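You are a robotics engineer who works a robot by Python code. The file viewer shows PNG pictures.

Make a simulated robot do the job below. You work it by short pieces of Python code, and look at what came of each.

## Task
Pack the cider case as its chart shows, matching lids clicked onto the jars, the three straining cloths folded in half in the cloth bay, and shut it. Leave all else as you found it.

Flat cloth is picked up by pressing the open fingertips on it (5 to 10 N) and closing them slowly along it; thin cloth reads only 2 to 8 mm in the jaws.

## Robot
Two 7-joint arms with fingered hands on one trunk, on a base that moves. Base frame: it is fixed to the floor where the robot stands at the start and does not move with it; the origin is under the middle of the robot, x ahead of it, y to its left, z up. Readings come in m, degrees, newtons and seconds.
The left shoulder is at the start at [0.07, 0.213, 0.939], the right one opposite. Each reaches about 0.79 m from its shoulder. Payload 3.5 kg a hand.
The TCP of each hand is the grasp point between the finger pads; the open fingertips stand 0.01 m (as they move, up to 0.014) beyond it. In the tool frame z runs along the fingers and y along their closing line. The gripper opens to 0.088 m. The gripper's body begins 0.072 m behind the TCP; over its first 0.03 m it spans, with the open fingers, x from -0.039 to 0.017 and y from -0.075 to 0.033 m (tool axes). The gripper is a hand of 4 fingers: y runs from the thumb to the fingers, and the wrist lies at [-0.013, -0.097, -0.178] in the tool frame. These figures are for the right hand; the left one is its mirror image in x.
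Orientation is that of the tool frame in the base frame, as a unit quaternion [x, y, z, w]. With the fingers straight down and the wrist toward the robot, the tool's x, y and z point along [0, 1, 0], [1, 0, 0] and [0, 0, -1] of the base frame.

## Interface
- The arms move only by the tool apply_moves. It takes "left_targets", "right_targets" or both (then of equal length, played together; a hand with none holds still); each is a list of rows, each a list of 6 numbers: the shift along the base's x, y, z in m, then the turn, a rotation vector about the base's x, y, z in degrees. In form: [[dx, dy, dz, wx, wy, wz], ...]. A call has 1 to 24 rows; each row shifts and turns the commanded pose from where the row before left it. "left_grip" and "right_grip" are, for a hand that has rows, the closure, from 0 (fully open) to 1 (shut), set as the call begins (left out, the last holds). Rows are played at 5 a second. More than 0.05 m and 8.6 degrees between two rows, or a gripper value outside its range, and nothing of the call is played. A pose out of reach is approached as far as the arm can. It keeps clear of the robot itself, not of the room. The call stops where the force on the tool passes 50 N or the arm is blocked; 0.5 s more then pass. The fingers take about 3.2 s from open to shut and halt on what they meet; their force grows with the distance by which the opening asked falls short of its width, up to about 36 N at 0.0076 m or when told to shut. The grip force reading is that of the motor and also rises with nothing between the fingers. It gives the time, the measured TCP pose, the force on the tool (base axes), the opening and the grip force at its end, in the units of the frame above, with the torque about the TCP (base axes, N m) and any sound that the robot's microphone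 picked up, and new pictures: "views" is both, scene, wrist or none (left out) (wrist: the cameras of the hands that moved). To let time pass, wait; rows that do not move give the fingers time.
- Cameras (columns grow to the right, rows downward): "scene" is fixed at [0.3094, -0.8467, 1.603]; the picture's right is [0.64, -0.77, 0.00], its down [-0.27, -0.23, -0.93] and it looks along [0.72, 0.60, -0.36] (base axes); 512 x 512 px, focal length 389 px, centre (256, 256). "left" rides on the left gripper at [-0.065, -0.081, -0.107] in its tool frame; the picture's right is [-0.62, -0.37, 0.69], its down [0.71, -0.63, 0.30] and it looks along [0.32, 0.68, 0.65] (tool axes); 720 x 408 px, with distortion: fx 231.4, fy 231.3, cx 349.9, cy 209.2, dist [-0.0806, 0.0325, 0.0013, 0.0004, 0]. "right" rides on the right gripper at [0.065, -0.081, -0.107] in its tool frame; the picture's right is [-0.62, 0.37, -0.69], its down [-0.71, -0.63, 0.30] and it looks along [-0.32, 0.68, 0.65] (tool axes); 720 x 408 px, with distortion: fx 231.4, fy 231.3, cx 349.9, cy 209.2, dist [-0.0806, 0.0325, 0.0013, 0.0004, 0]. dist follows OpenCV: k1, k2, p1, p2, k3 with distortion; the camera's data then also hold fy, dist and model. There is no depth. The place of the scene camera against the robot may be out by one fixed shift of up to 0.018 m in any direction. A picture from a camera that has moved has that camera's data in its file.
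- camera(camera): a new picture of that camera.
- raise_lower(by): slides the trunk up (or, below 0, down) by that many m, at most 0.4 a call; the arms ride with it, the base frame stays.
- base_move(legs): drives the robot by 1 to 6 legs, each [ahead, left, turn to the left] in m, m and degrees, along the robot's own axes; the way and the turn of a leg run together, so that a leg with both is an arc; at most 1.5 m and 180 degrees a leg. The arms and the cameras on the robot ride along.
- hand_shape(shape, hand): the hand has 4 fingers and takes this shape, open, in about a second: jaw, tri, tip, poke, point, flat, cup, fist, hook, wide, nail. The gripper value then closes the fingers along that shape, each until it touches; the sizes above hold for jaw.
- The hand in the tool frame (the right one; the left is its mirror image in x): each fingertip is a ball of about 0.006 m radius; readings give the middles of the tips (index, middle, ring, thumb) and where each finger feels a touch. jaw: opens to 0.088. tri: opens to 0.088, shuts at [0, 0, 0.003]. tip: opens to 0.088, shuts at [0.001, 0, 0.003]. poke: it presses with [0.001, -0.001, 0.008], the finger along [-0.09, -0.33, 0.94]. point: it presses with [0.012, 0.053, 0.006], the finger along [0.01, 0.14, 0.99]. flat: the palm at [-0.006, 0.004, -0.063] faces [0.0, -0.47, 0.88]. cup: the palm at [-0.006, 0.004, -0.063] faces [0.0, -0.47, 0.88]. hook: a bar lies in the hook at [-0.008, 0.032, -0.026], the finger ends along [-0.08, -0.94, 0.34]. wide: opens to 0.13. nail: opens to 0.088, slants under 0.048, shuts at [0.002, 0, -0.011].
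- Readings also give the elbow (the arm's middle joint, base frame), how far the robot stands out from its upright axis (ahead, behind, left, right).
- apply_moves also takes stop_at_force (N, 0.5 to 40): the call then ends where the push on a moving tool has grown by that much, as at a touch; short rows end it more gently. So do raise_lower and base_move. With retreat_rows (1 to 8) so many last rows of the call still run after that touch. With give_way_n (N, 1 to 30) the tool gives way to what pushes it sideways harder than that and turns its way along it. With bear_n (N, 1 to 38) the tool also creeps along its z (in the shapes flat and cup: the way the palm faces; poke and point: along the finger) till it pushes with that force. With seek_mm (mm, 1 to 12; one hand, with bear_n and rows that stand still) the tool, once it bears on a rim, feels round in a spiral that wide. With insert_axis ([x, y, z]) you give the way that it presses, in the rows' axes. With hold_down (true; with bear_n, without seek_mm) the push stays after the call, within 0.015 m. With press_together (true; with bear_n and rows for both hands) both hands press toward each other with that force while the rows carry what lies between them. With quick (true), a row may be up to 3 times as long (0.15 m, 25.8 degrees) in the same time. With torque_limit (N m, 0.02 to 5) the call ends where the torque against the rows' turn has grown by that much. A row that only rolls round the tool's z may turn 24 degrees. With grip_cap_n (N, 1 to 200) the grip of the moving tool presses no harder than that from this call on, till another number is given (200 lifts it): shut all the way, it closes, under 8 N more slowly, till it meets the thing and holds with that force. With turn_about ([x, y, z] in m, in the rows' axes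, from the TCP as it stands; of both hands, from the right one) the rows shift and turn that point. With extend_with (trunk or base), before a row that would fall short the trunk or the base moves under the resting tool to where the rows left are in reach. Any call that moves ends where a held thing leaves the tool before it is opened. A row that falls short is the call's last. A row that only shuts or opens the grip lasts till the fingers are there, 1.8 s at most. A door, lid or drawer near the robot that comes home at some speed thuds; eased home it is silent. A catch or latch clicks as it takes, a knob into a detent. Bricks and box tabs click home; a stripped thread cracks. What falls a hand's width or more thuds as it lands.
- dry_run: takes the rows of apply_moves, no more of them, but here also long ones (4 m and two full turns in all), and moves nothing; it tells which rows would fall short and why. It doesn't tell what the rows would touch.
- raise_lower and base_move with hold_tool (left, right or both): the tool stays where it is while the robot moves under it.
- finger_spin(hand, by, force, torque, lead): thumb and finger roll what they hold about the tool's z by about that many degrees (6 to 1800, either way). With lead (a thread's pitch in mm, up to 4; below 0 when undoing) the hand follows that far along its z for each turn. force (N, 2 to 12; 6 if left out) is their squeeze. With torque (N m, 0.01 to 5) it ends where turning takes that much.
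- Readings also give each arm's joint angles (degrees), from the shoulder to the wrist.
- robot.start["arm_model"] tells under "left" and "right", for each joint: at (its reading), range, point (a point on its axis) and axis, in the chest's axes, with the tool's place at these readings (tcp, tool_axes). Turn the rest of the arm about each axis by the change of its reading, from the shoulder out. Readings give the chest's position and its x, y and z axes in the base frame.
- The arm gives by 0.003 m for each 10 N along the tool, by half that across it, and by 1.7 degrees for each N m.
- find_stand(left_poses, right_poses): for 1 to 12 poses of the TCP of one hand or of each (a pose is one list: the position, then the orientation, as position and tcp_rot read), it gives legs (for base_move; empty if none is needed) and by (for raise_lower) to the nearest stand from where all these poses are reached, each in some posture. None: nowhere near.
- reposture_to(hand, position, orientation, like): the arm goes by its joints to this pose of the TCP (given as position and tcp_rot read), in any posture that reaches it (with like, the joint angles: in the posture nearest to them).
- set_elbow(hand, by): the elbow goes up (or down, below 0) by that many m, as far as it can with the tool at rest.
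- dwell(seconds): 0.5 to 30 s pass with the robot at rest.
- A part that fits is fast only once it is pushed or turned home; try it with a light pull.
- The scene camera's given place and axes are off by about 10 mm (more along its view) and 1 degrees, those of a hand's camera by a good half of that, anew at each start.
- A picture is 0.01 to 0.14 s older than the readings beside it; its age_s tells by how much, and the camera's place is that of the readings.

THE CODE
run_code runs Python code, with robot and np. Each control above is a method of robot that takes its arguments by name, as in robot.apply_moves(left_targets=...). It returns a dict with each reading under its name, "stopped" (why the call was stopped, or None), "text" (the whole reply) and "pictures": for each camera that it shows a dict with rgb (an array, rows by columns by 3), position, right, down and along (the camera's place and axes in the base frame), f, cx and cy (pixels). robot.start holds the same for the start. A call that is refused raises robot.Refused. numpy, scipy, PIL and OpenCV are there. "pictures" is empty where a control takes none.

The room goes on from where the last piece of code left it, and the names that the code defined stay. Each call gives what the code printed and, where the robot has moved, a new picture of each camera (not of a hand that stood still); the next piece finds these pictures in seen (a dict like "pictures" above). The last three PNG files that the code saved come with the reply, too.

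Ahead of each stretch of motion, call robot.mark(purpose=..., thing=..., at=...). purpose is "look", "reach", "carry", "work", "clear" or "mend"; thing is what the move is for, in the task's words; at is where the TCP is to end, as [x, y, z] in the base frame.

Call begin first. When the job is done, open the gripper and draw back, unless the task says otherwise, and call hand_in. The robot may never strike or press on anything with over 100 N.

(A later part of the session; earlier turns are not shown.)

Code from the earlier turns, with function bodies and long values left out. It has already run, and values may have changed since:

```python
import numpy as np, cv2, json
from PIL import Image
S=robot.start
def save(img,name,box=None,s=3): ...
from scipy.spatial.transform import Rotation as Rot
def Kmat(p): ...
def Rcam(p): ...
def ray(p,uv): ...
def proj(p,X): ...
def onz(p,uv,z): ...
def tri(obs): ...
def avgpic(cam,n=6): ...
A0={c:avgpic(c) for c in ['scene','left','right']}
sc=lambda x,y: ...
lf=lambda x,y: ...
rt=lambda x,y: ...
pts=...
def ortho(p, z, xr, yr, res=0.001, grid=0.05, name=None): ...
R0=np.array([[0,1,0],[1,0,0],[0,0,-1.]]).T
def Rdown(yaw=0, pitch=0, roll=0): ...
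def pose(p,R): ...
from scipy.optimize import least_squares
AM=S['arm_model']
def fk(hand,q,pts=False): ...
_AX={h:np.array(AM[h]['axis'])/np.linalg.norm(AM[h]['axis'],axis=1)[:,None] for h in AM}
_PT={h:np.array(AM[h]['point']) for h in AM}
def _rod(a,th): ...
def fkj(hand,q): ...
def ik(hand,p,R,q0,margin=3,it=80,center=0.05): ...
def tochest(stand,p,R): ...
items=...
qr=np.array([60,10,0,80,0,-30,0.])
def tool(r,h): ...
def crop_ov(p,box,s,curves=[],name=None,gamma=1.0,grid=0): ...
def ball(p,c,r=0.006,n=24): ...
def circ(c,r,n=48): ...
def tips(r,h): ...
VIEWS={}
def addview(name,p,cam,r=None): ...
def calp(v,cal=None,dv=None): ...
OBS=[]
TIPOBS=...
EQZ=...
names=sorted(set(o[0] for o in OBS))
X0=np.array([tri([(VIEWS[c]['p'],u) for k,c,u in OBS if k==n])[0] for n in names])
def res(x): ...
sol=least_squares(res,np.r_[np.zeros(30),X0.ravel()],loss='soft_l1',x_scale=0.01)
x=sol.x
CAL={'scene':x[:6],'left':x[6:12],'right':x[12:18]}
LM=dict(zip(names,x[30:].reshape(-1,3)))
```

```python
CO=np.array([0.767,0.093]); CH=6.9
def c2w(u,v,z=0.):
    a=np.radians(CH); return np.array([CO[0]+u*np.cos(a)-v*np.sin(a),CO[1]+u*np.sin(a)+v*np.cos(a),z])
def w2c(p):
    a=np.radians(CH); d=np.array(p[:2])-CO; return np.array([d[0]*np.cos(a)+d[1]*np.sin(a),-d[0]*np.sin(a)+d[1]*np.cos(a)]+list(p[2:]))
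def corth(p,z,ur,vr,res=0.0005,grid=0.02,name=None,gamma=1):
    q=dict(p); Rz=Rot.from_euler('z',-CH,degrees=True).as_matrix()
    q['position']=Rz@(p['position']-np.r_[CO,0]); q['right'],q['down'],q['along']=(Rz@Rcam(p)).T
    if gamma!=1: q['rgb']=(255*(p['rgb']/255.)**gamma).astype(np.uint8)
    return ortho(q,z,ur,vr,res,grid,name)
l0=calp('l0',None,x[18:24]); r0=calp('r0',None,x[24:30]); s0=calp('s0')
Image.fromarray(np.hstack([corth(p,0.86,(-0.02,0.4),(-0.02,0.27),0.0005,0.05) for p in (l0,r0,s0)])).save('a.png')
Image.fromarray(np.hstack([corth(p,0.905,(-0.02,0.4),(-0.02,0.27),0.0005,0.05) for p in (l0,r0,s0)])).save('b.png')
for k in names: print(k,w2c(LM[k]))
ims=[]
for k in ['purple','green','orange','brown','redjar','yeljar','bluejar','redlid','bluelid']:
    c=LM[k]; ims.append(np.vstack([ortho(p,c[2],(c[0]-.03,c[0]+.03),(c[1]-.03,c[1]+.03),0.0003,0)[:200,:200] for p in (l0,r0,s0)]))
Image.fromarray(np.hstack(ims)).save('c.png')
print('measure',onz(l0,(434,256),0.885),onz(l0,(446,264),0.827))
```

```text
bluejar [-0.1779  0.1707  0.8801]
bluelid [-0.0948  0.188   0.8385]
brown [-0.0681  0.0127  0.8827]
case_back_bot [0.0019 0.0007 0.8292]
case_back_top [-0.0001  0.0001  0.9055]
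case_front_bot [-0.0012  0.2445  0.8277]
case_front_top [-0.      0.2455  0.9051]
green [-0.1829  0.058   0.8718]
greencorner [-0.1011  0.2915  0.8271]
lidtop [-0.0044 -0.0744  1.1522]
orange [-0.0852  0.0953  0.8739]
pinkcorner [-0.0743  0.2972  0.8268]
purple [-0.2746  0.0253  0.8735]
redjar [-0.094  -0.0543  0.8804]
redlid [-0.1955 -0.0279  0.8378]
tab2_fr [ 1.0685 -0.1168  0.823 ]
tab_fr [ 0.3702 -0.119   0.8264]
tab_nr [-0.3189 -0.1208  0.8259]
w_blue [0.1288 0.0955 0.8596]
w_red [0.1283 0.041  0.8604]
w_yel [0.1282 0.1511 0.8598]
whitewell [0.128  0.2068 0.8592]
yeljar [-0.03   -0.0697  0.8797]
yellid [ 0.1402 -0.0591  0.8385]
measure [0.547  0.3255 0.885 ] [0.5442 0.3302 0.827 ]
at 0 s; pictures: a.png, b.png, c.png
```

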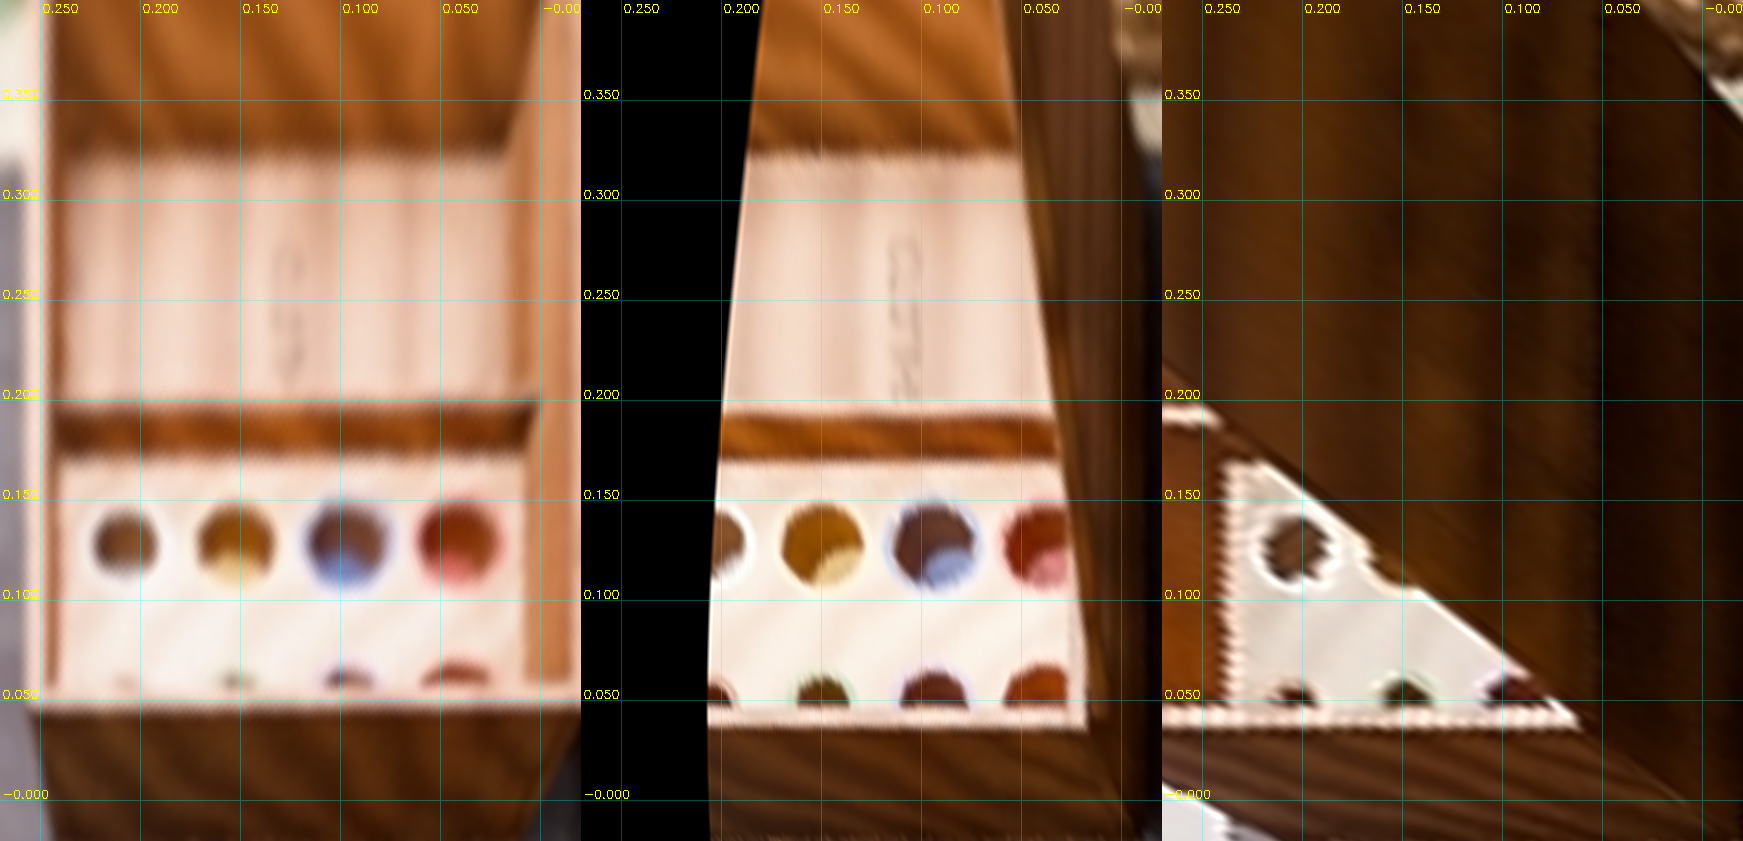

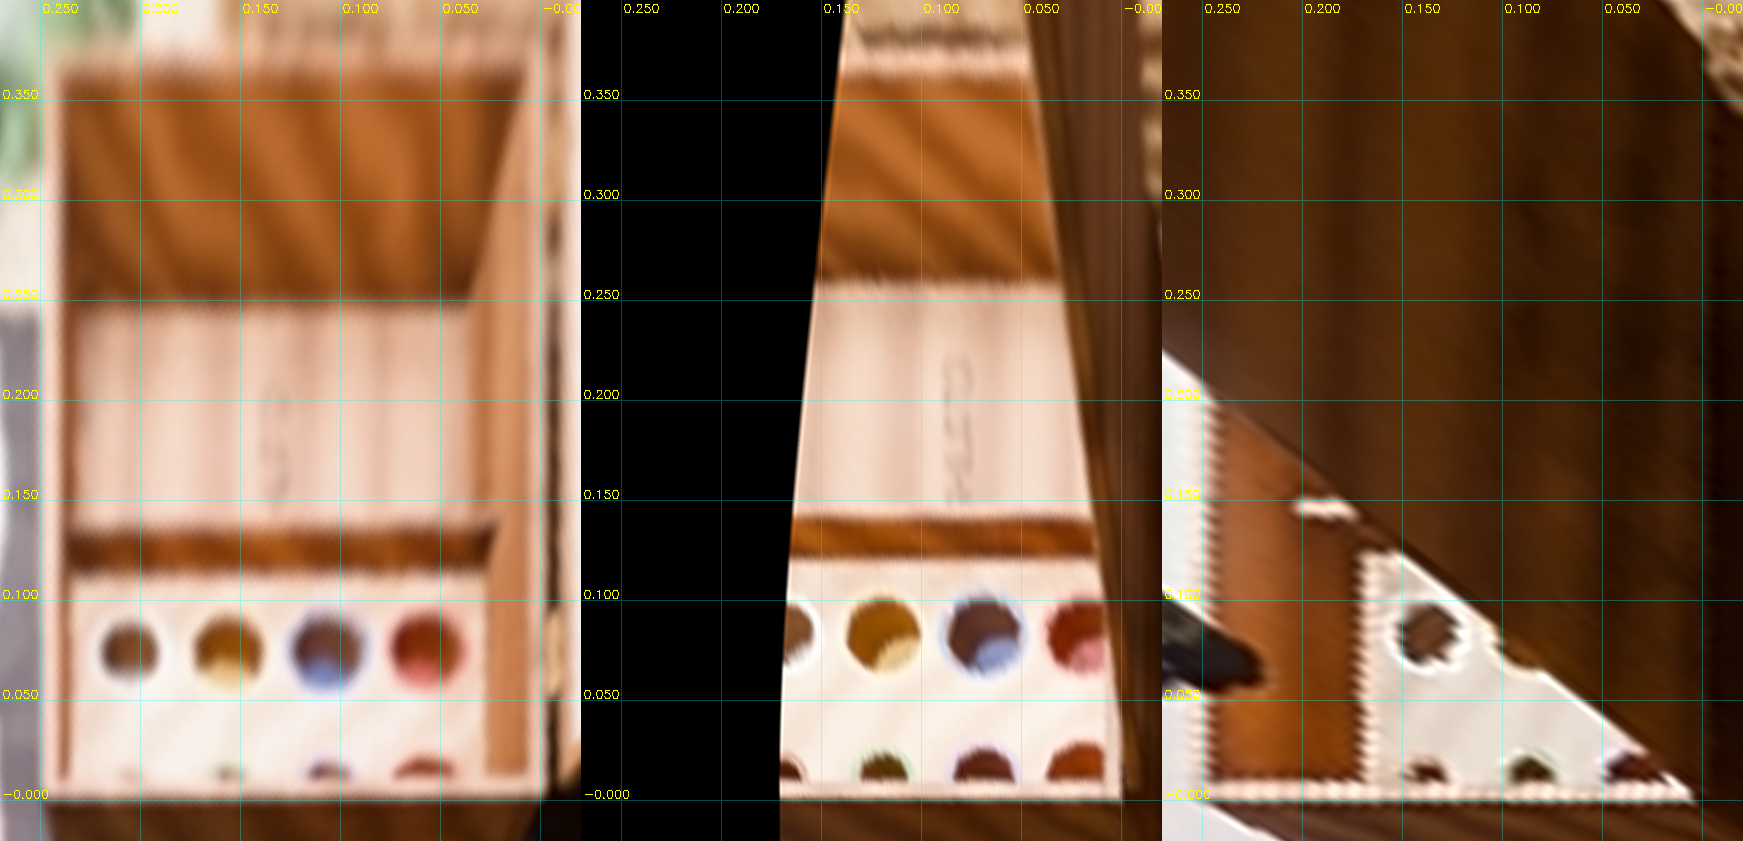

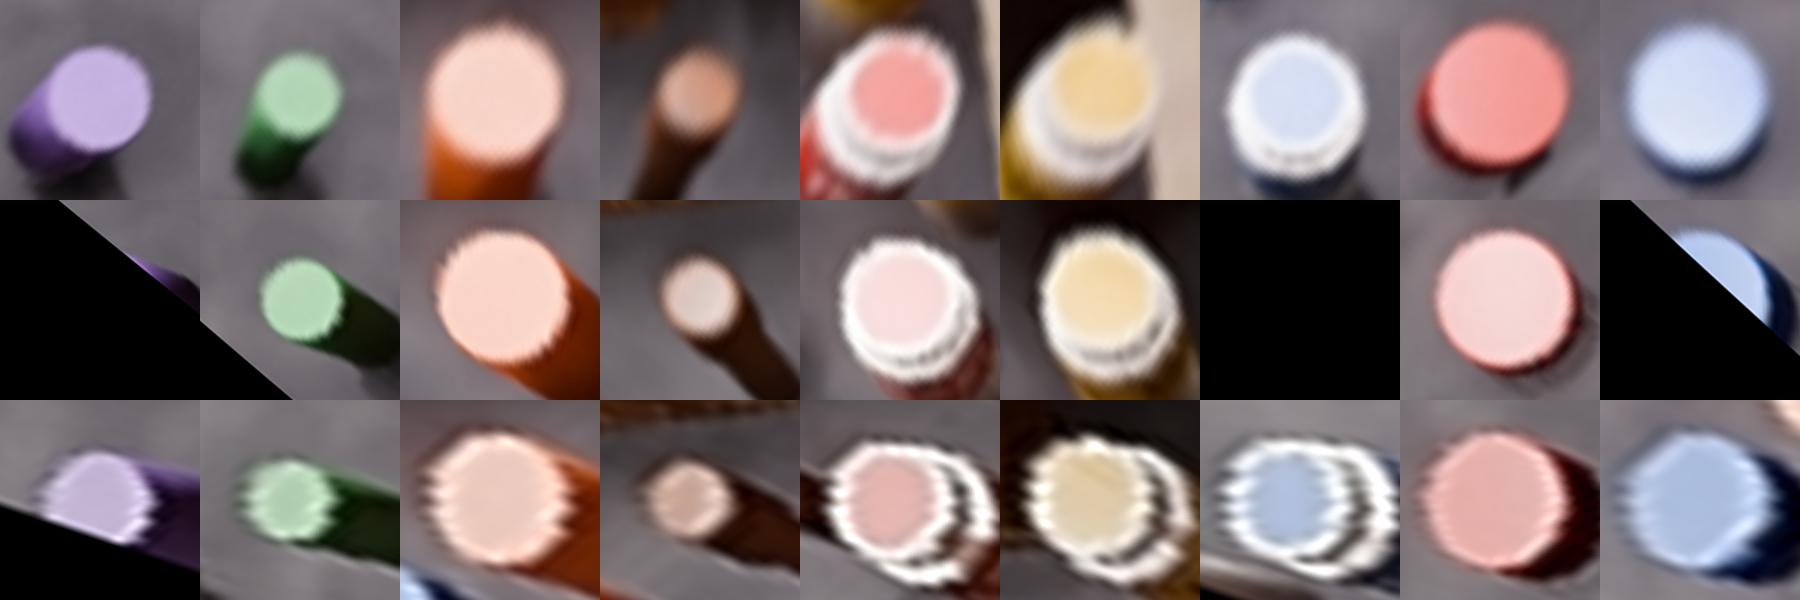

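```python
import time
WELL={'orange':(0.048,0.041),'purple':(0.048,0.0955),'green':(0.048,0.151),'brown':(0.048,0.2068),'red':(0.128,0.041),'blue':(0.128,0.0955),'yel':(0.128,0.151),'measure':(0.128,0.2068)}
LM['measure']=np.array([0.546,0.327,0.882])
T={k:LM[k]-[0,0,0.005] for k in ['purple','green','orange','brown','redlid','redjar','bluelid','bluejar','yeljar','measure']}
T.update({'W'+k:c2w(*v,0.885) for k,v in WELL.items()})
def feas(hand,stand,p,yaws,pitch=0):
    out=[]
    for yaw in yaws:
        best=None
        for q0 in ([115,10,35,100,45,10,0],[115,15,-20,110,-30,10,-50]):
            q0=np.array(q0,float)
            if hand=='left': q0=q0*np.array([1,1,-1,1,-1,1,-1])
            q,ep,er,js=ik(hand,*tochest(stand,p,Rdown(yaw,pitch)),q0,it=30)
            if ep<0.001 and er<0.5: best=q;break
        if best is not None: out.append(yaw)
    return out
t=time.time()
for stand in [(0.2,0.2,0,0.3),(0.22,0.25,6,0.3),(0.2,0.2,-10,0.25)]:
    print(stand)
    for k,p in T.items():
        print('  ',k,'R',feas('right',stand,p,[-45,-20,7,30,60,90]),'L',feas('left',stand,p,[-90,-60,-30,7,30]))
print(time.time()-t)
```

```text
(0.2, 0.2, 0, 0.3)
   purple R [60, 90] L [-90, -60, -30]
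   green R [-45, -20, 7, 30, 60, 90] L [-90, -60, -30]
   orange R [-45, -20, 7, 30, 60, 90] L [-90, -60, -30, 7, 30]
   brown R [-45, -20, 7, 30, 60, 90] L [-90, -60, -30, 7, 30]
   redlid R [-45, -20, 7, 30, 60, 90] L [-90, -60, -30, 7, 30]
   redjar R [-45, -20, 7, 30, 60, 90] L [-90, -60, -30, 7]
   bluelid R [-20, 7, 30, 60, 90] L [-90, -60, -30, 7, 30]
   bluejar R [7, 30, 60, 90] L [-90, -60, -30, 7, 30]
   yeljar R [-45, -20, 7, 30, 60, 90] L [-60, -30]
   measure R [30, 60, 90] L [-90, -60, -30, 7, 30]
   Worange R [-45, -20, 7, 30, 60, 90] L [-60, -30, 7, 30]
   Wpurple R [-45, -20, 7, 30, 60, 90] L [-90, -60, -30, 7, 30]
   Wgreen R [-45, -20, 7, 30, 60, 90] L [-90, -60, -30, 7, 30]
   Wbrown R [-20, 7, 30, 60] L [-90, -60, -30, 7, 30]
   Wred R [7, 30] L []
   Wblue R [7, 30] L [-30]
   Wyel R [] L [-30, 7]
   Wmeasure R [] L [-60, -30, 7, 30]
(0.22, 0.25, 6, 0.3)
   purple R [90] L [-90, -60, 7]
   green R [-45, -20, 7, 30, 60, 90] L [-90, -60, -30]
   orange R [-45, -20, 7, 30, 60, 90] L [-90, -60, -30, 7]
   brown R [-45, -20, 7, 30, 60, 90] L [-90, -60, -30, 7]
   redlid R [-45, -20, 7, 30, 60, 90] L [-90, -60, -30]
   redjar R [-45, -20, 7, 30, 60, 90] L []
   bluelid R [-45, -20, 7, 30, 60, 90] L [-90, -60, -30, 7, 30]
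   bluejar R [-20, 7, 30, 60, 90] L [-90, -60, -30, 7]
   yeljar R [-45, -20, 7, 30, 60, 90] L []
   measure R [30, 60, 90] L [-90, -60, -30, 7]
   Worange R [-45, -20, 7, 30, 60, 90] L [-30]
   Wpurple R [-45, -20, 7, 30, 60, 90] L [-60, -30, 7]
   Wgreen R [-45, -20, 7, 30, 60, 90] L [-90, -60, -30, 7, 30]
   Wbrown R [-45, -20, 7, 30, 60, 90] L [-90, -60, -30, 7, 30]
   Wred R [-45, -20, 7, 30, 60] L []
   Wblue R [-20, 7, 30, 60] L []
   Wyel R [-20, 7, 30, 60] L [-30, 7]
   Wmeasure R [-20, 7, 30, 60] L [-30, 7, 30]
(0.2, 0.2, -10, 0.25)
   purple R [60, 90] L [-90, -60, -30]
   green R [-20, 7, 30, 60, 90] L [-90, -60, -30, 7]
   orange R [-20, 7, 30, 60, 90] L [-90, -60, -30, 7, 30]
   brown R [-45, -20, 7, 30, 60, 90] L [-90, -60, -30, 7, 30]
   redlid R [-45, -20, 7, 30, 60, 90] L [-90, -60, -30]
   redjar R [-45, -20, 7, 30, 60, 90] L [-90, -60, -30, 7]
   bluelid R [7, 30, 60, 90] L [-90, -60, -30, 7, 30]
   bluejar R [7, 30, 60, 90] L [-90, -60, -30, 7, 30]
   yeljar R [-45, -20, 7, 30, 60, 90] L [-90, -60, -30, 7, 30]
   measure R [30, 60, 90] L [-90]
   Worange R [-45, -20, 7, 30, 60] L [-90, -60, -30, 7, 30]
   Wpurple R [-20, 7, 30, 60] L [-90, -60, -30, 7, 30]
   Wgreen R [7, 30, 60] L [-90, -60, -30, 7, 30]
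   Wbrown R [] L [-90, -60, -30, 7, 30]
   Wred R [] L [-60, -30, 7]
   Wblue R [] L [-60, -30, 7, 30]
   Wyel R [] L [-60, -30, 7, 30]
   Wmeasure R [] L [-90, -60, -30, 7, 30]
5.475099563598633
at 0 s; pictures: none, as the robot has not moved
```

```python
from scipy.spatial.transform import Slerp
ST=dict(S); LOG=[]
def upd(r):
    for k,v in r.items():
        if k not in('pictures',): ST[k]=v
    LOG.append({k:v for k,v in r.items() if k!='pictures'})
    return r
def cur(h): return tool(ST,h)
def ypr(R):
    e=Rot.from_matrix(R@R0.T).as_euler('ZYX',degrees=True); return np.array([e[0],-e[1],e[2]])
def show(r,hs=('right',),txt=False):
    if txt: print(r['text']); return
    print('t',r['time'],'stopped:',r['stopped'],'|',{k:v for k,v in r.items() if k not in S and not k.startswith(('left_','right_'))})
    for h in hs:
        P,R=tool(ST,h)
        print(' ',h,P,'ypr',np.round(ypr(R),1),'F',ST[h+'_ft_force'],'M',ST[h+'_moment'],'gap',ST[h+'_finger_gap'],'gf',ST[h+'_finger_force'],'q',ST[h+'_joint angles'],{k:v for k,v in r.items() if k.startswith(h+'_') and k not in S})
def dense(P0,R0_,wps,rad=0.04):
    # wps: list of (pos,R); corners rounded; returns dense poses
    Ps=[np.array(P0,float)]+[np.array(w[0],float) for w in wps]; Rs=[R0_]
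    for w in wps: Rs.append(w[1] if w[1] is not None else Rs[-1])
    L=[max(np.linalg.norm(Ps[i+1]-Ps[i]),np.degrees(Rot.from_matrix(Rs[i+1]@Rs[i].T).magnitude())/180,1e-6) for i in range(len(wps))]
    s=np.r_[0,np.cumsum(L)]; sl=Slerp(s,Rot.from_matrix(np.array(Rs)))
    ss=np.linspace(0,s[-1],400); lin=lambda t:np.array([np.interp(t,s,np.array(Ps)[:,k]) for k in range(3)]).T
    P=lin(ss)
    for i in range(1,len(wps)):
        d=min(rad,L[i-1]*0.5,L[i]*0.5); m=np.abs(ss-s[i])<d
        t=((ss[m]-s[i]+d)/(2*d))[:,None]; P[m]=(1-t)**2*lin(s[i]-d)+2*t*(1-t)*Ps[i]+t*t*lin(s[i]+d)
    return P,sl(np.clip(ss,0,s[-1]))
def plan(h,wps,step=0.04,rad=0.04,n=None,start=None,ease=True,ang=7.5):
    P0,R0_=start if start is not None else cur(h)
    P,Rr=dense(P0,R0_,wps,rad)
    d=np.maximum(np.linalg.norm(np.diff(P,axis=0),axis=1)/step,np.degrees((Rr[1:]*Rr[:-1].inv()).magnitude())/ang)+1e-9
    s=np.r_[0,np.cumsum(d)]
    if n is None: n=max(1,int(np.ceil(s[-1]+(1.0 if ease and s[-1]>0.3 else 0))))
    w=np.ones(n)
    if ease and n>=3: w[0]=0.55; w[-1]=0.45
    t=np.r_[0,np.cumsum(w)]/w.sum()*s[-1]; idx=np.interp(t,s,np.arange(len(s)))
    Pq=np.array([np.interp(idx,np.arange(len(s)),P[:,k]) for k in range(3)]).T
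    Rq=Slerp(np.arange(len(s)),Rr)(np.clip(idx,0,len(s)-1))
    return np.hstack([np.diff(Pq,axis=0),np.degrees((Rq[1:]*Rq[:-1].inv()).as_rotvec())]).tolist()
def go(h,wps,grip=None,step=0.04,rad=0.04,n=None,ease=True,hold=0,ang=7.5,**kw):
    rows=plan(h,wps,step,rad,n,ease=ease,ang=ang)+[[0.]*6]*hold
    for i in range(0,len(rows),24):
        a={h+'_targets':rows[i:i+24]}
        if grip is not None: a[h+'_grip']=float(grip)
        r=upd(robot.apply_moves(**a,**kw))
        if r['stopped']: break
    return r
def dry(h,wps,**kw):
    rows=plan(h,wps,**kw); print(len(rows),robot.dry_run(**{h+'_targets':rows[:24]})['text'])
def snap(name,cam,n=3):
    p=avgpic(cam,n); addview(name,p,cam,ST); return calp(name)
def mark(purpose,thing,at): robot.mark(purpose=purpose,thing=thing,at=[float(a) for a in at])
def g4(w): return float(np.clip(1-w/0.088,0,1))
tgt=LM['purple']+[0,0,0.085]
mark('reach','medium bung (purple)',tgt)
r=upd(robot.raise_lower(by=0.27,hold_tool='both')); show(r,txt=True)
r=upd(robot.hand_shape(shape='tri',hand='right')); show(r); print(ST['right_fingertips'])
dry('right',[(tgt+[0,-0.02,0.06],Rdown(7)),(tgt,Rdown(7))])
```

```text
time: 4.5
left_position: [0.4642, 0.2982, 1.1647]
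left_tcp_rot: [0.706, 0.708, 0.0, 0.005]
left_ft_force: [0.2, 0.1, 0.0]
left_moment: [-0.01, 0.03, -0.01]
left_finger_gap: 0.0876
left_finger_force: 0.0
left_shape: jaw
left_fingertips: [[-0.0046, 0.0487, 0.0021], [0.0091, 0.0494, 0.0028], [0.0234, 0.0502, 0.0005], [-0.0001, -0.0499, 0.0012]]
left_joint angles: [161.3, 57.6, 44.2, 118.6, 67.4, -7.8, -34.4]
left_elbow: [0.1461, 0.451, 1.3668]
right_position: [0.5337, -0.1711, 1.2124]
right_tcp_rot: [0.707, 0.707, 0.001, -0.002]
right_ft_force: [0.0, -0.1, 0.2]
right_moment: [0.01, 0.02, 0.0]
right_finger_gap: 0.0876
right_finger_force: 0.1
right_shape: jaw
right_fingertips: [[0.0047, 0.0488, 0.0019], [-0.0095, 0.0505, 0.0027], [-0.0231, 0.0498, -0.0007], [-0.0003, -0.0504, 0.001]]
right_joint angles: [156.3, 24.5, 41.5, 100.7, 50.7, -20.0, -18.0]
right_elbow: [0.2009, -0.318, 1.4529]
trunk travel left (down, up): [-0.772, 0.068]
robot x, y, heading: [0.0032, -0.002, -0.0]
stands out: [0.6, 0.26, 0.53, 0.39]
chest position: [0.0031, 0.0008, 1.2083]
chest axes: [[1.0, 0.0, -0.0025], [0.0, 1.0, -0.0007], [0.0025, 0.0007, 1.0]]
t 5.4 stopped: None | {}
  right [ 0.5337 -0.1711  1.2128] ypr [ 0.  -0.1  0.2] F [0.1, -0.2, 0.0] M [0.02, 0.0, 0.01] gap 0.0864 gf 0.1 q [156.4, 24.5, 41.5, 100.6, 50.7, -20.1, -18.1] {}
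[[0.0078, 0.0497, 0.0015], [-0.0066, 0.0489, 0.0029], [-0.0218, -0.0055, -0.0443], [-0.0003, -0.0504, 0.001]]
11 every row is in reach
right fingertips at the last pose, as now bent (base frame): [[0.538, 0.097, 0.957], [0.541, 0.084, 0.956], [0.487, 0.063, 1.003], [0.44, 0.078, 0.958]]
at 5 s; pictures: scene
```

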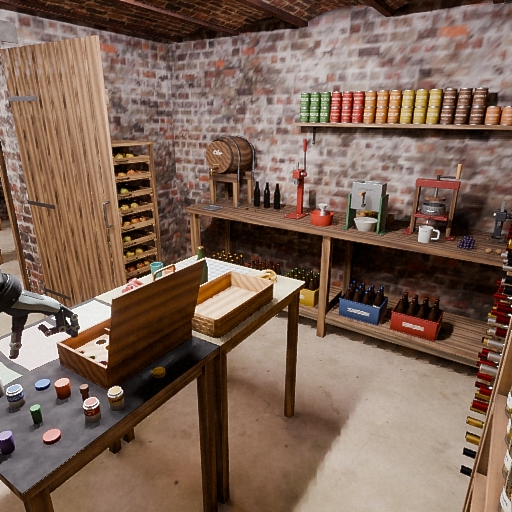

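```python
r=go('right',[(tgt+[0,-0.02,0.06],Rdown(7)),(tgt,Rdown(7))],grip=g4(0.06)); show(r); print(ST['right_fingertips'])
p=snap('r1','right'); s=snap('s1','scene'); pl=snap('l1','left')
RAD={'purple':.0155,'green':.012,'orange':.0195,'brown':.011,'redlid':.0205,'bluelid':.0205,'yellid':.0205,'redjar':.018,'yeljar':.018,'bluejar':.018,'measure':.016}
cv=[circ(LM[k],RAD[k]) for k in RAD]
crop_ov(p,(120,0,520,408),3,cv+[(ball(p,c),(255,0,0)) for c in tips(ST,'right')],'a.png',0.8,20)
crop_ov(pl,(400,50,720,350),3,cv+[(ball(pl,c),(255,0,0)) for c in tips(ST,'right')],'b.png',0.8,20);
```

```text
t 8.7 stopped: None | {"right joints allow a turn about the tool's z of": [10.0, -150.0]}
  right [0.4906 0.0841 0.9582] ypr [ 7.1  0.1 -0.3] F [0.2, 0.0, -0.1] M [0.0, 0.02, 0.0] gap 0.0634 gf 0.1 q [119.8, -14.0, 53.3, 94.7, 51.6, 11.1, 11.5] {}
[[0.0066, 0.0362, 0.0039], [-0.0072, 0.036, 0.003], [-0.0212, -0.0064, -0.0471], [0.0004, -0.0365, 0.0038]]
at 9 s; pictures: scene, right, a.png, b.png
```

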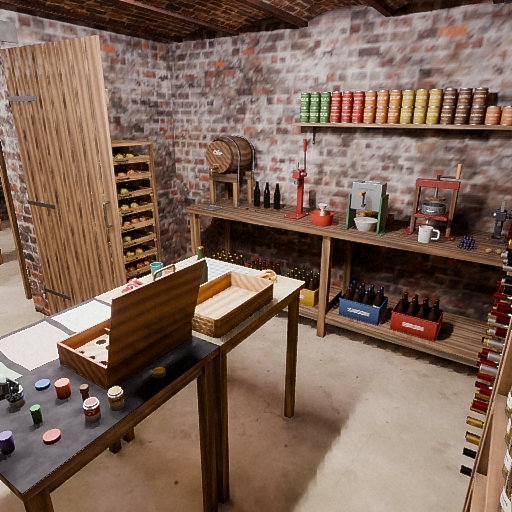

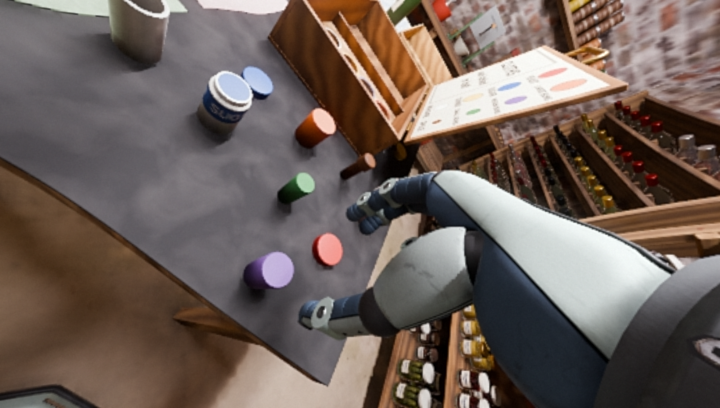

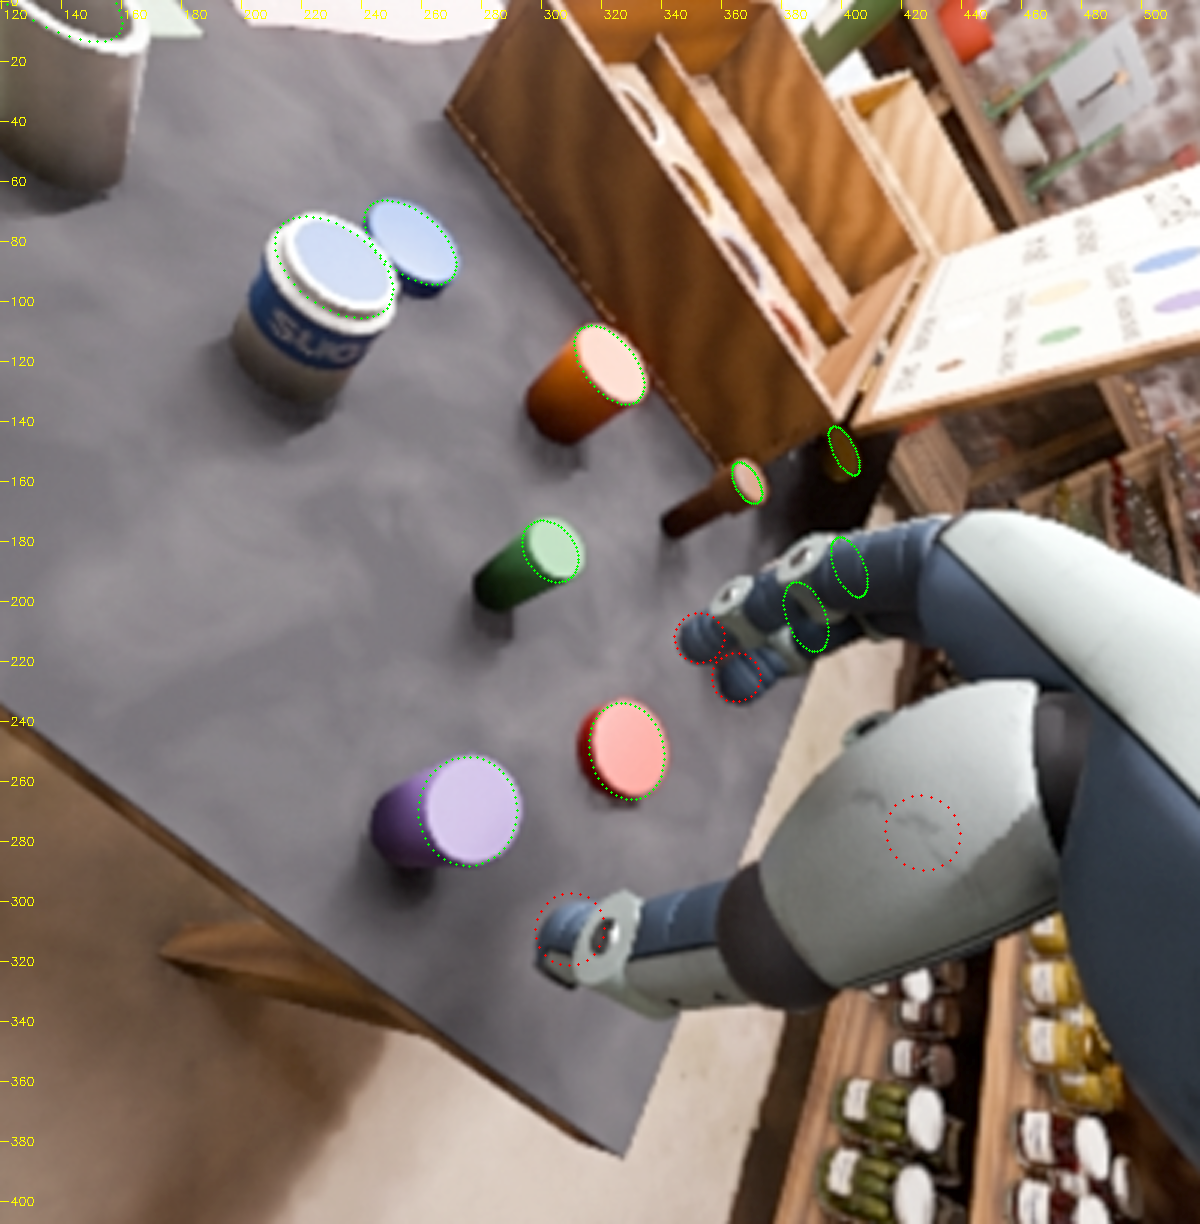

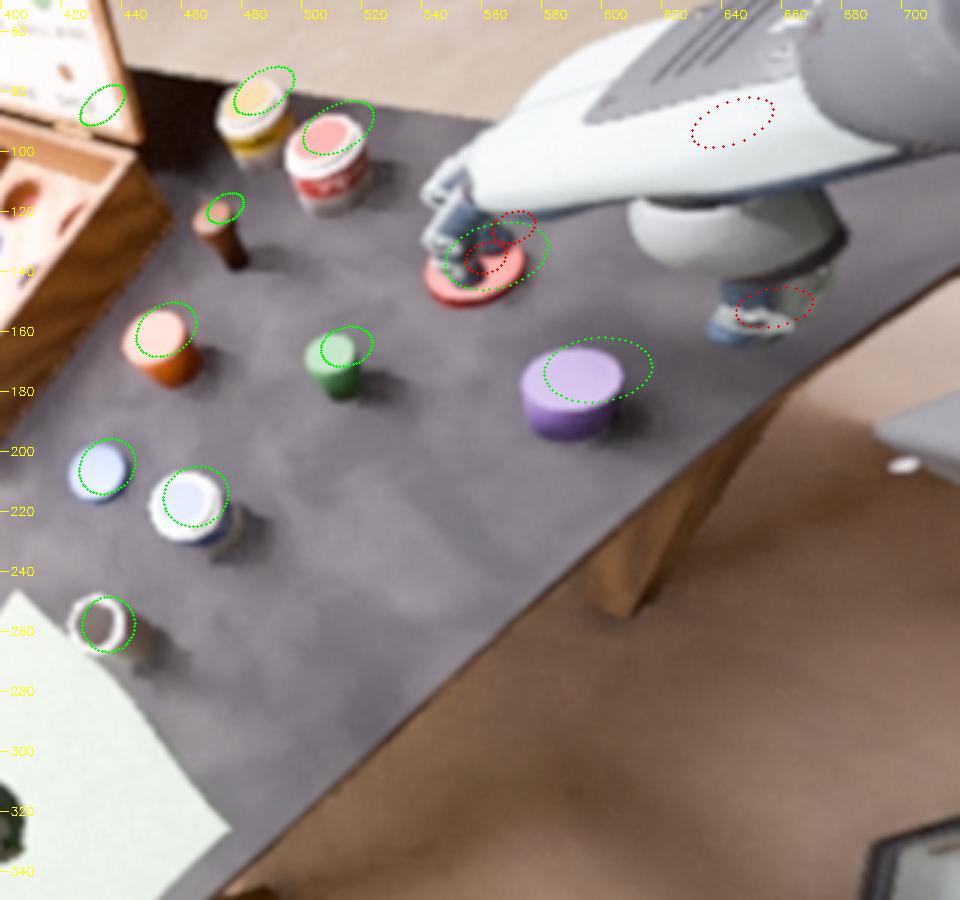

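```python
from scipy.ndimage import map_coordinates, gaussian_filter1d
def samp(p,uv):
    im=p['rgb'].astype(float); return np.stack([map_coordinates(im[...,k],[uv[...,1],uv[...,0]],order=1,mode='nearest') for k in range(3)],-1)
def edges(p,c,r,w=3.,n=72,sign=-1,mask=None,thr=8,chan=None):
    C=circ(c,r,n); u=proj(p,C); t=np.roll(u,-1,0)-np.roll(u,1,0); nr=np.stack([t[:,1],-t[:,0]],1); nr/=np.linalg.norm(nr,axis=1)[:,None]+1e-9
    nr*=np.sign(np.sum(nr*(u-proj(p,c)),1))[:,None]
    d=np.arange(-w-1,w+1.01,0.2); I=samp(p,u[:,None]+nr[:,None]*d[None,:,None])
    if sign==0: g=np.linalg.norm(gaussian_filter1d(I,3,axis=1,order=1),axis=2)*5
    else: g=sign*gaussian_filter1d(I@(np.array(chan) if chan is not None else np.ones(3)/3),3,axis=1,order=1)*5
    g[:,:5]=0;g[:,-5:]=0; k=g.argmax(1); gm=g.max(1); ok=(gm>thr)&(k>5)&(k<len(d)-6)&(u[:,0]>3)&(u[:,1]>3)&(u[:,0]<p['rgb'].shape[1]-4)&(u[:,1]<p['rgb'].shape[0]-4)
    if mask is not None: ok&=mask(u,np.arange(n)*360/n)
    return (u+nr*d[k][:,None])[ok]
def circres(p,E,c,r):
    C=proj(p,circ(c,r,180)); t=np.roll(C,-1,0)-np.roll(C,1,0); nr=np.stack([t[:,1],-t[:,0]],1); nr/=np.linalg.norm(nr,axis=1)[:,None]
    k=np.linalg.norm(E[:,None]-C[None],axis=2).argmin(1); return np.sum((E-C[k])*nr[k],1)
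def fitc(p,c,r,free='xyr',w=3.,**kw):
    v=np.r_[c,r].astype(float); idx=['xyzr'.index(f) for f in free]
    for ww in (w,min(w,2.),1.6):
        E=edges(p,v[:3],v[3],ww,**kw)
        if len(E)<8: return v,None,E
        def f(x):
            u=v.copy(); u[idx]=x; return circres(p,E,u[:3],u[3])
        s_=least_squares(f,v[idx],loss='cauchy',f_scale=0.4,x_scale=0.001,diff_step=1e-5); v[idx]=s_.x
    return v,(len(E),round(float(np.median(np.abs(s_.fun))),2)),E
p=calp('r1')
for k in ['purple','green','orange','brown','redlid','bluelid']:
    print(k,LM[k],*fitc(p,LM[k],RAD[k])[:2],*fitc(r0,LM[k],RAD[k])[:2])
im=crop_ov(p,(390,30,640,150),6,[],None,2.0); Image.fromarray(im).rotate(90,expand=True).save('a.png')
```

```text
purple [0.4914 0.0852 0.8735] [0.493  0.0844 0.8735 0.0152] (72, 0.2) [0.4914 0.0852 0.8735 0.0155] None
green [0.5785 0.1286 0.8718] [0.582  0.1283 0.8718 0.0118] (72, 0.1) [0.5786 0.1281 0.8718 0.0118] (72, 0.16)
orange [0.671  0.1774 0.8739] [0.6737 0.1775 0.8739 0.0195] (72, 0.19) [0.672  0.1765 0.8739 0.0193] (72, 0.19)
brown [0.6978 0.0975 0.8827] [0.7018 0.0973 0.8827 0.0116] (72, 0.17) [0.6987 0.0973 0.8827 0.0107] (72, 0.2)
redlid [0.5763 0.0418 0.8378] [0.5788 0.0418 0.8378 0.0202] (72, 0.01) [0.5765 0.0405 0.8378 0.0201] (72, 0.02)
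bluelid [0.6503 0.2683 0.8385] [0.6532 0.2688 0.8385 0.02  ] (69, 0.2) [0.6498 0.2687 0.8385 0.0209] (24, 0.01)
at 9 s; pictures: a.png
```

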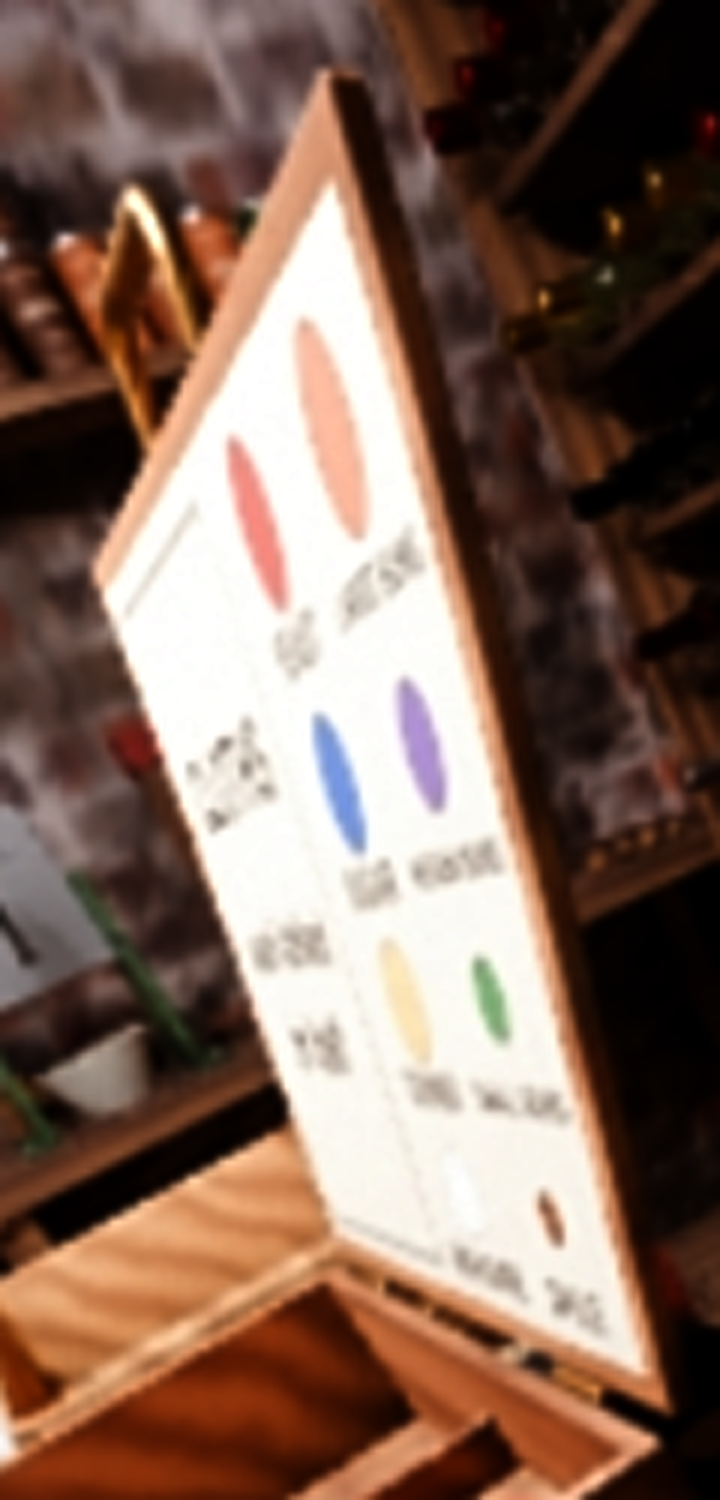

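```python
def edges(p,c,r,w=3.,n=72,sign=-1,mask=None,thr=8,chan=None):
    C=circ(c,r,n); u=proj(p,C); t=np.roll(u,-1,0)-np.roll(u,1,0); nr=np.stack([t[:,1],-t[:,0]],1); nr/=np.linalg.norm(nr,axis=1)[:,None]+1e-9
    nr*=np.sign(np.sum(nr*(u-proj(p,c)),1))[:,None]
    d=np.arange(-w-1,w+1.01,0.2); I=samp(p,u[:,None]+nr[:,None]*d[None,:,None])
    if sign==0: g=np.linalg.norm(gaussian_filter1d(I,3,axis=1,order=1),axis=2)*5
    else: g=sign*gaussian_filter1d(I@(np.array(chan) if chan is not None else np.ones(3)/3),3,axis=1,order=1)*5
    k=g[:,5:-5].argmax(1)+5; i=np.arange(n); gm=g[i,k]
    den=g[i,k-1]-2*gm+g[i,k+1]; off=np.clip(0.5*(g[i,k-1]-g[i,k+1])/np.where(abs(den)<1e-9,-1e-9,den),-1,1)*0.2
    ok=(gm>thr)&(k>5)&(k<len(d)-6)&(u[:,0]>3)&(u[:,1]>3)&(u[:,0]<p['rgb'].shape[1]-4)&(u[:,1]<p['rgb'].shape[0]-4)
    if mask is not None: ok&=mask(u,np.arange(n)*360/n)
    return (u+nr*(d[k]+off)[:,None])[ok]
def fitmulti(pes,c,r,free='xyzr'):
    v=np.r_[c,r].astype(float); idx=['xyzr'.index(f) for f in free]
    def f(x):
        u=v.copy(); u[idx]=x; return np.concatenate([circres(p,E,u[:3],u[3]) for p,E in pes])
    s_=least_squares(f,v[idx],loss='cauchy',f_scale=0.4,x_scale=0.001,diff_step=1e-5); v[idx]=s_.x
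    return v,round(float(np.median(np.abs(s_.fun))),2)
def intool(X,h='right'):
    P,R=cur(h); return R.T@(np.array(X[:3])-P)
tgt=np.array([0.4925,0.0845,0.869])
mark('reach','medium bung (purple)',tgt)
r=go('right',[(tgt,Rdown(7))],step=0.025,grip=g4(0.05)); show(r); print(ST['right_fingertips'])
p=snap('r2','right')
v1,_,E1=fitc(calp('r1'),LM['purple'],RAD['purple'])
v2,q_,E2=fitc(p,v1[:3],v1[3],w=6); print(v1,v2,q_)
v,q_=fitmulti([(calp('r1'),E1),(p,E2)],v2[:3],v2[3]); print(v,q_,intool(v))
crop_ov(p,(240,160,460,360),5,[circ(v[:3],v[3])]+[(ball(p,c),(255,0,0)) for c in tips(ST,'right')],'a.png',0.8,20);
```

```text
t 10.1 stopped: None | {"right joints allow a turn about the tool's z of": [30.0, -140.0]}
  right [0.4919 0.0844 0.8697] ypr [7.1 0.2 0.1] F [0.0, 0.0, 0.0] M [0.01, 0.01, 0.0] gap 0.0489 gf 0.1 q [103.3, -14.6, 50.6, 87.1, 51.3, 22.3, 6.0] {}
[[0.0069, 0.0299, 0.0032], [-0.0065, 0.0307, 0.0029], [-0.021, -0.0054, -0.0461], [-0.0003, -0.0309, 0.003]]
[0.493  0.0844 0.8735 0.0152] [0.4936 0.0838 0.8735 0.0151] (44, 0.21)
[0.4921 0.0849 0.8754 0.015 ] 0.16 [ 0.0004  0.0003 -0.0057]
at 10 s; pictures: scene, right, a.png
```

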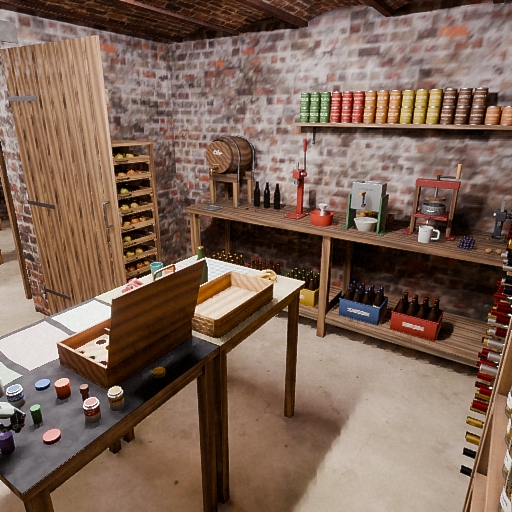

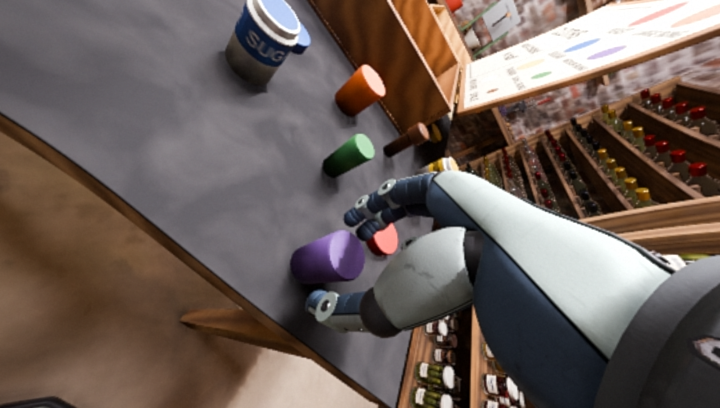

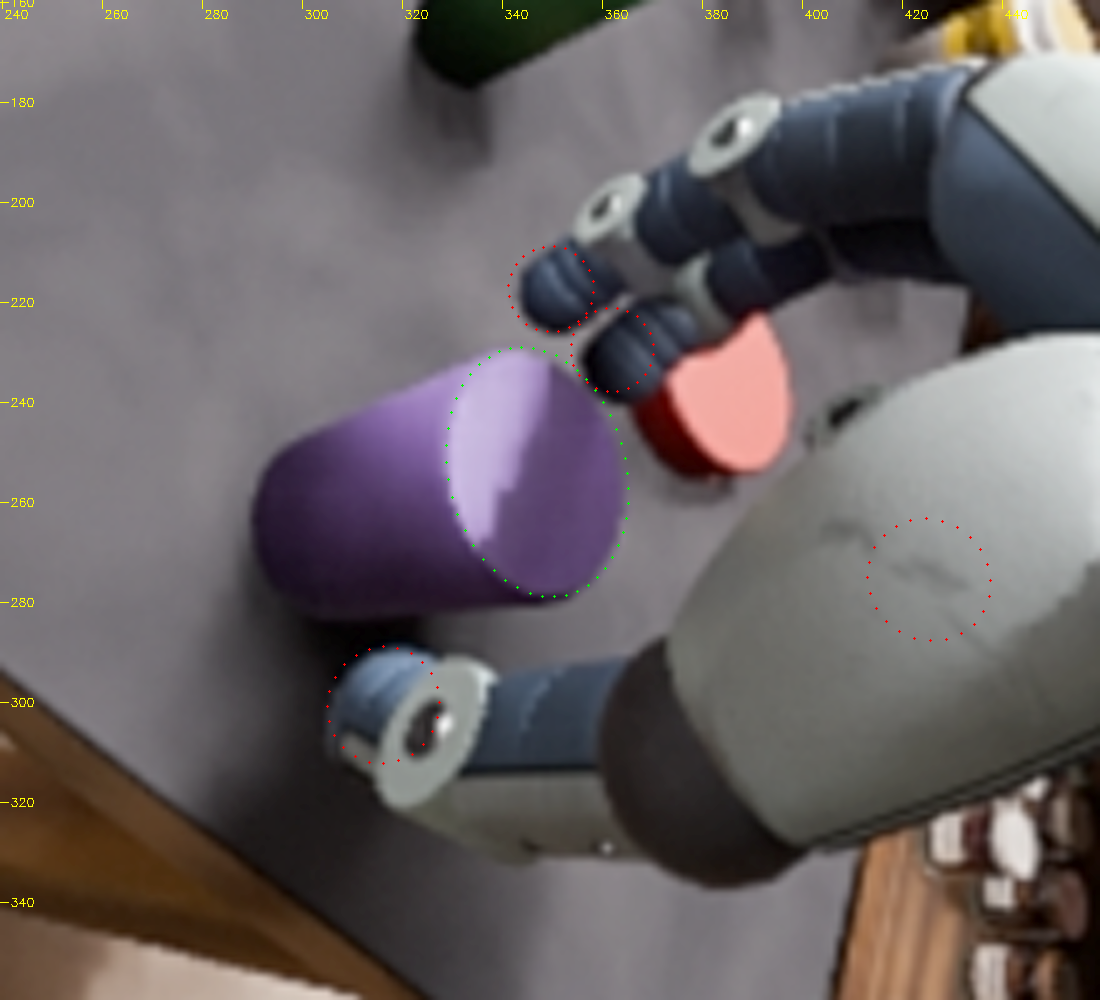

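```python
def shut(h='right',cap=10,n=3,**kw):
    r=upd(robot.apply_moves(**{h+'_targets':[[0.]*6]*n,h+'_grip':1.0},grip_cap_n=cap,**kw)); return r
r=shut(cap=10,n=1); show(r); print(ST['right_fingertips'])
p=snap('r3','right')
v,q_,E=fitc(p,v[:3],v[3],'xy',sign=0); print(v,q_,intool(v))
crop_ov(p,(240,160,460,360),5,[circ(v[:3],v[3])]+[(ball(p,c),(255,0,0)) for c in tips(ST,'right')],'a.png',0.8,20);
```

```text
t 12.0 stopped: None | {"right joints allow a turn about the tool's z of": [30.0, -140.0]}
  right [0.4923 0.0847 0.8697] ypr [7.1 0.1 0.1] F [0.3, -0.2, 0.0] M [0.03, 0.03, 0.02] gap 0.0253 gf 9.8 q [103.3, -14.7, 50.6, 86.9, 51.2, 22.2, 6.0] {'right_mean force': [0.05, -0.24, 0.07], 'right_touch': [[0.005, 0.0138, 0.0037], [-0.0063, 0.0136, 0.0028], None, [-0.0004, -0.0166, 0.0022]]}
[[0.0064, 0.017, 0.0029], [-0.0071, 0.0172, 0.0027], [-0.0208, -0.006, -0.0509], [0.0005, -0.0199, 0.002]]
[0.4917 0.0848 0.8754 0.015 ] (42, 0.58) [ 0.0002 -0.0006 -0.0057]
at 12 s; pictures: scene, right, a.png
```

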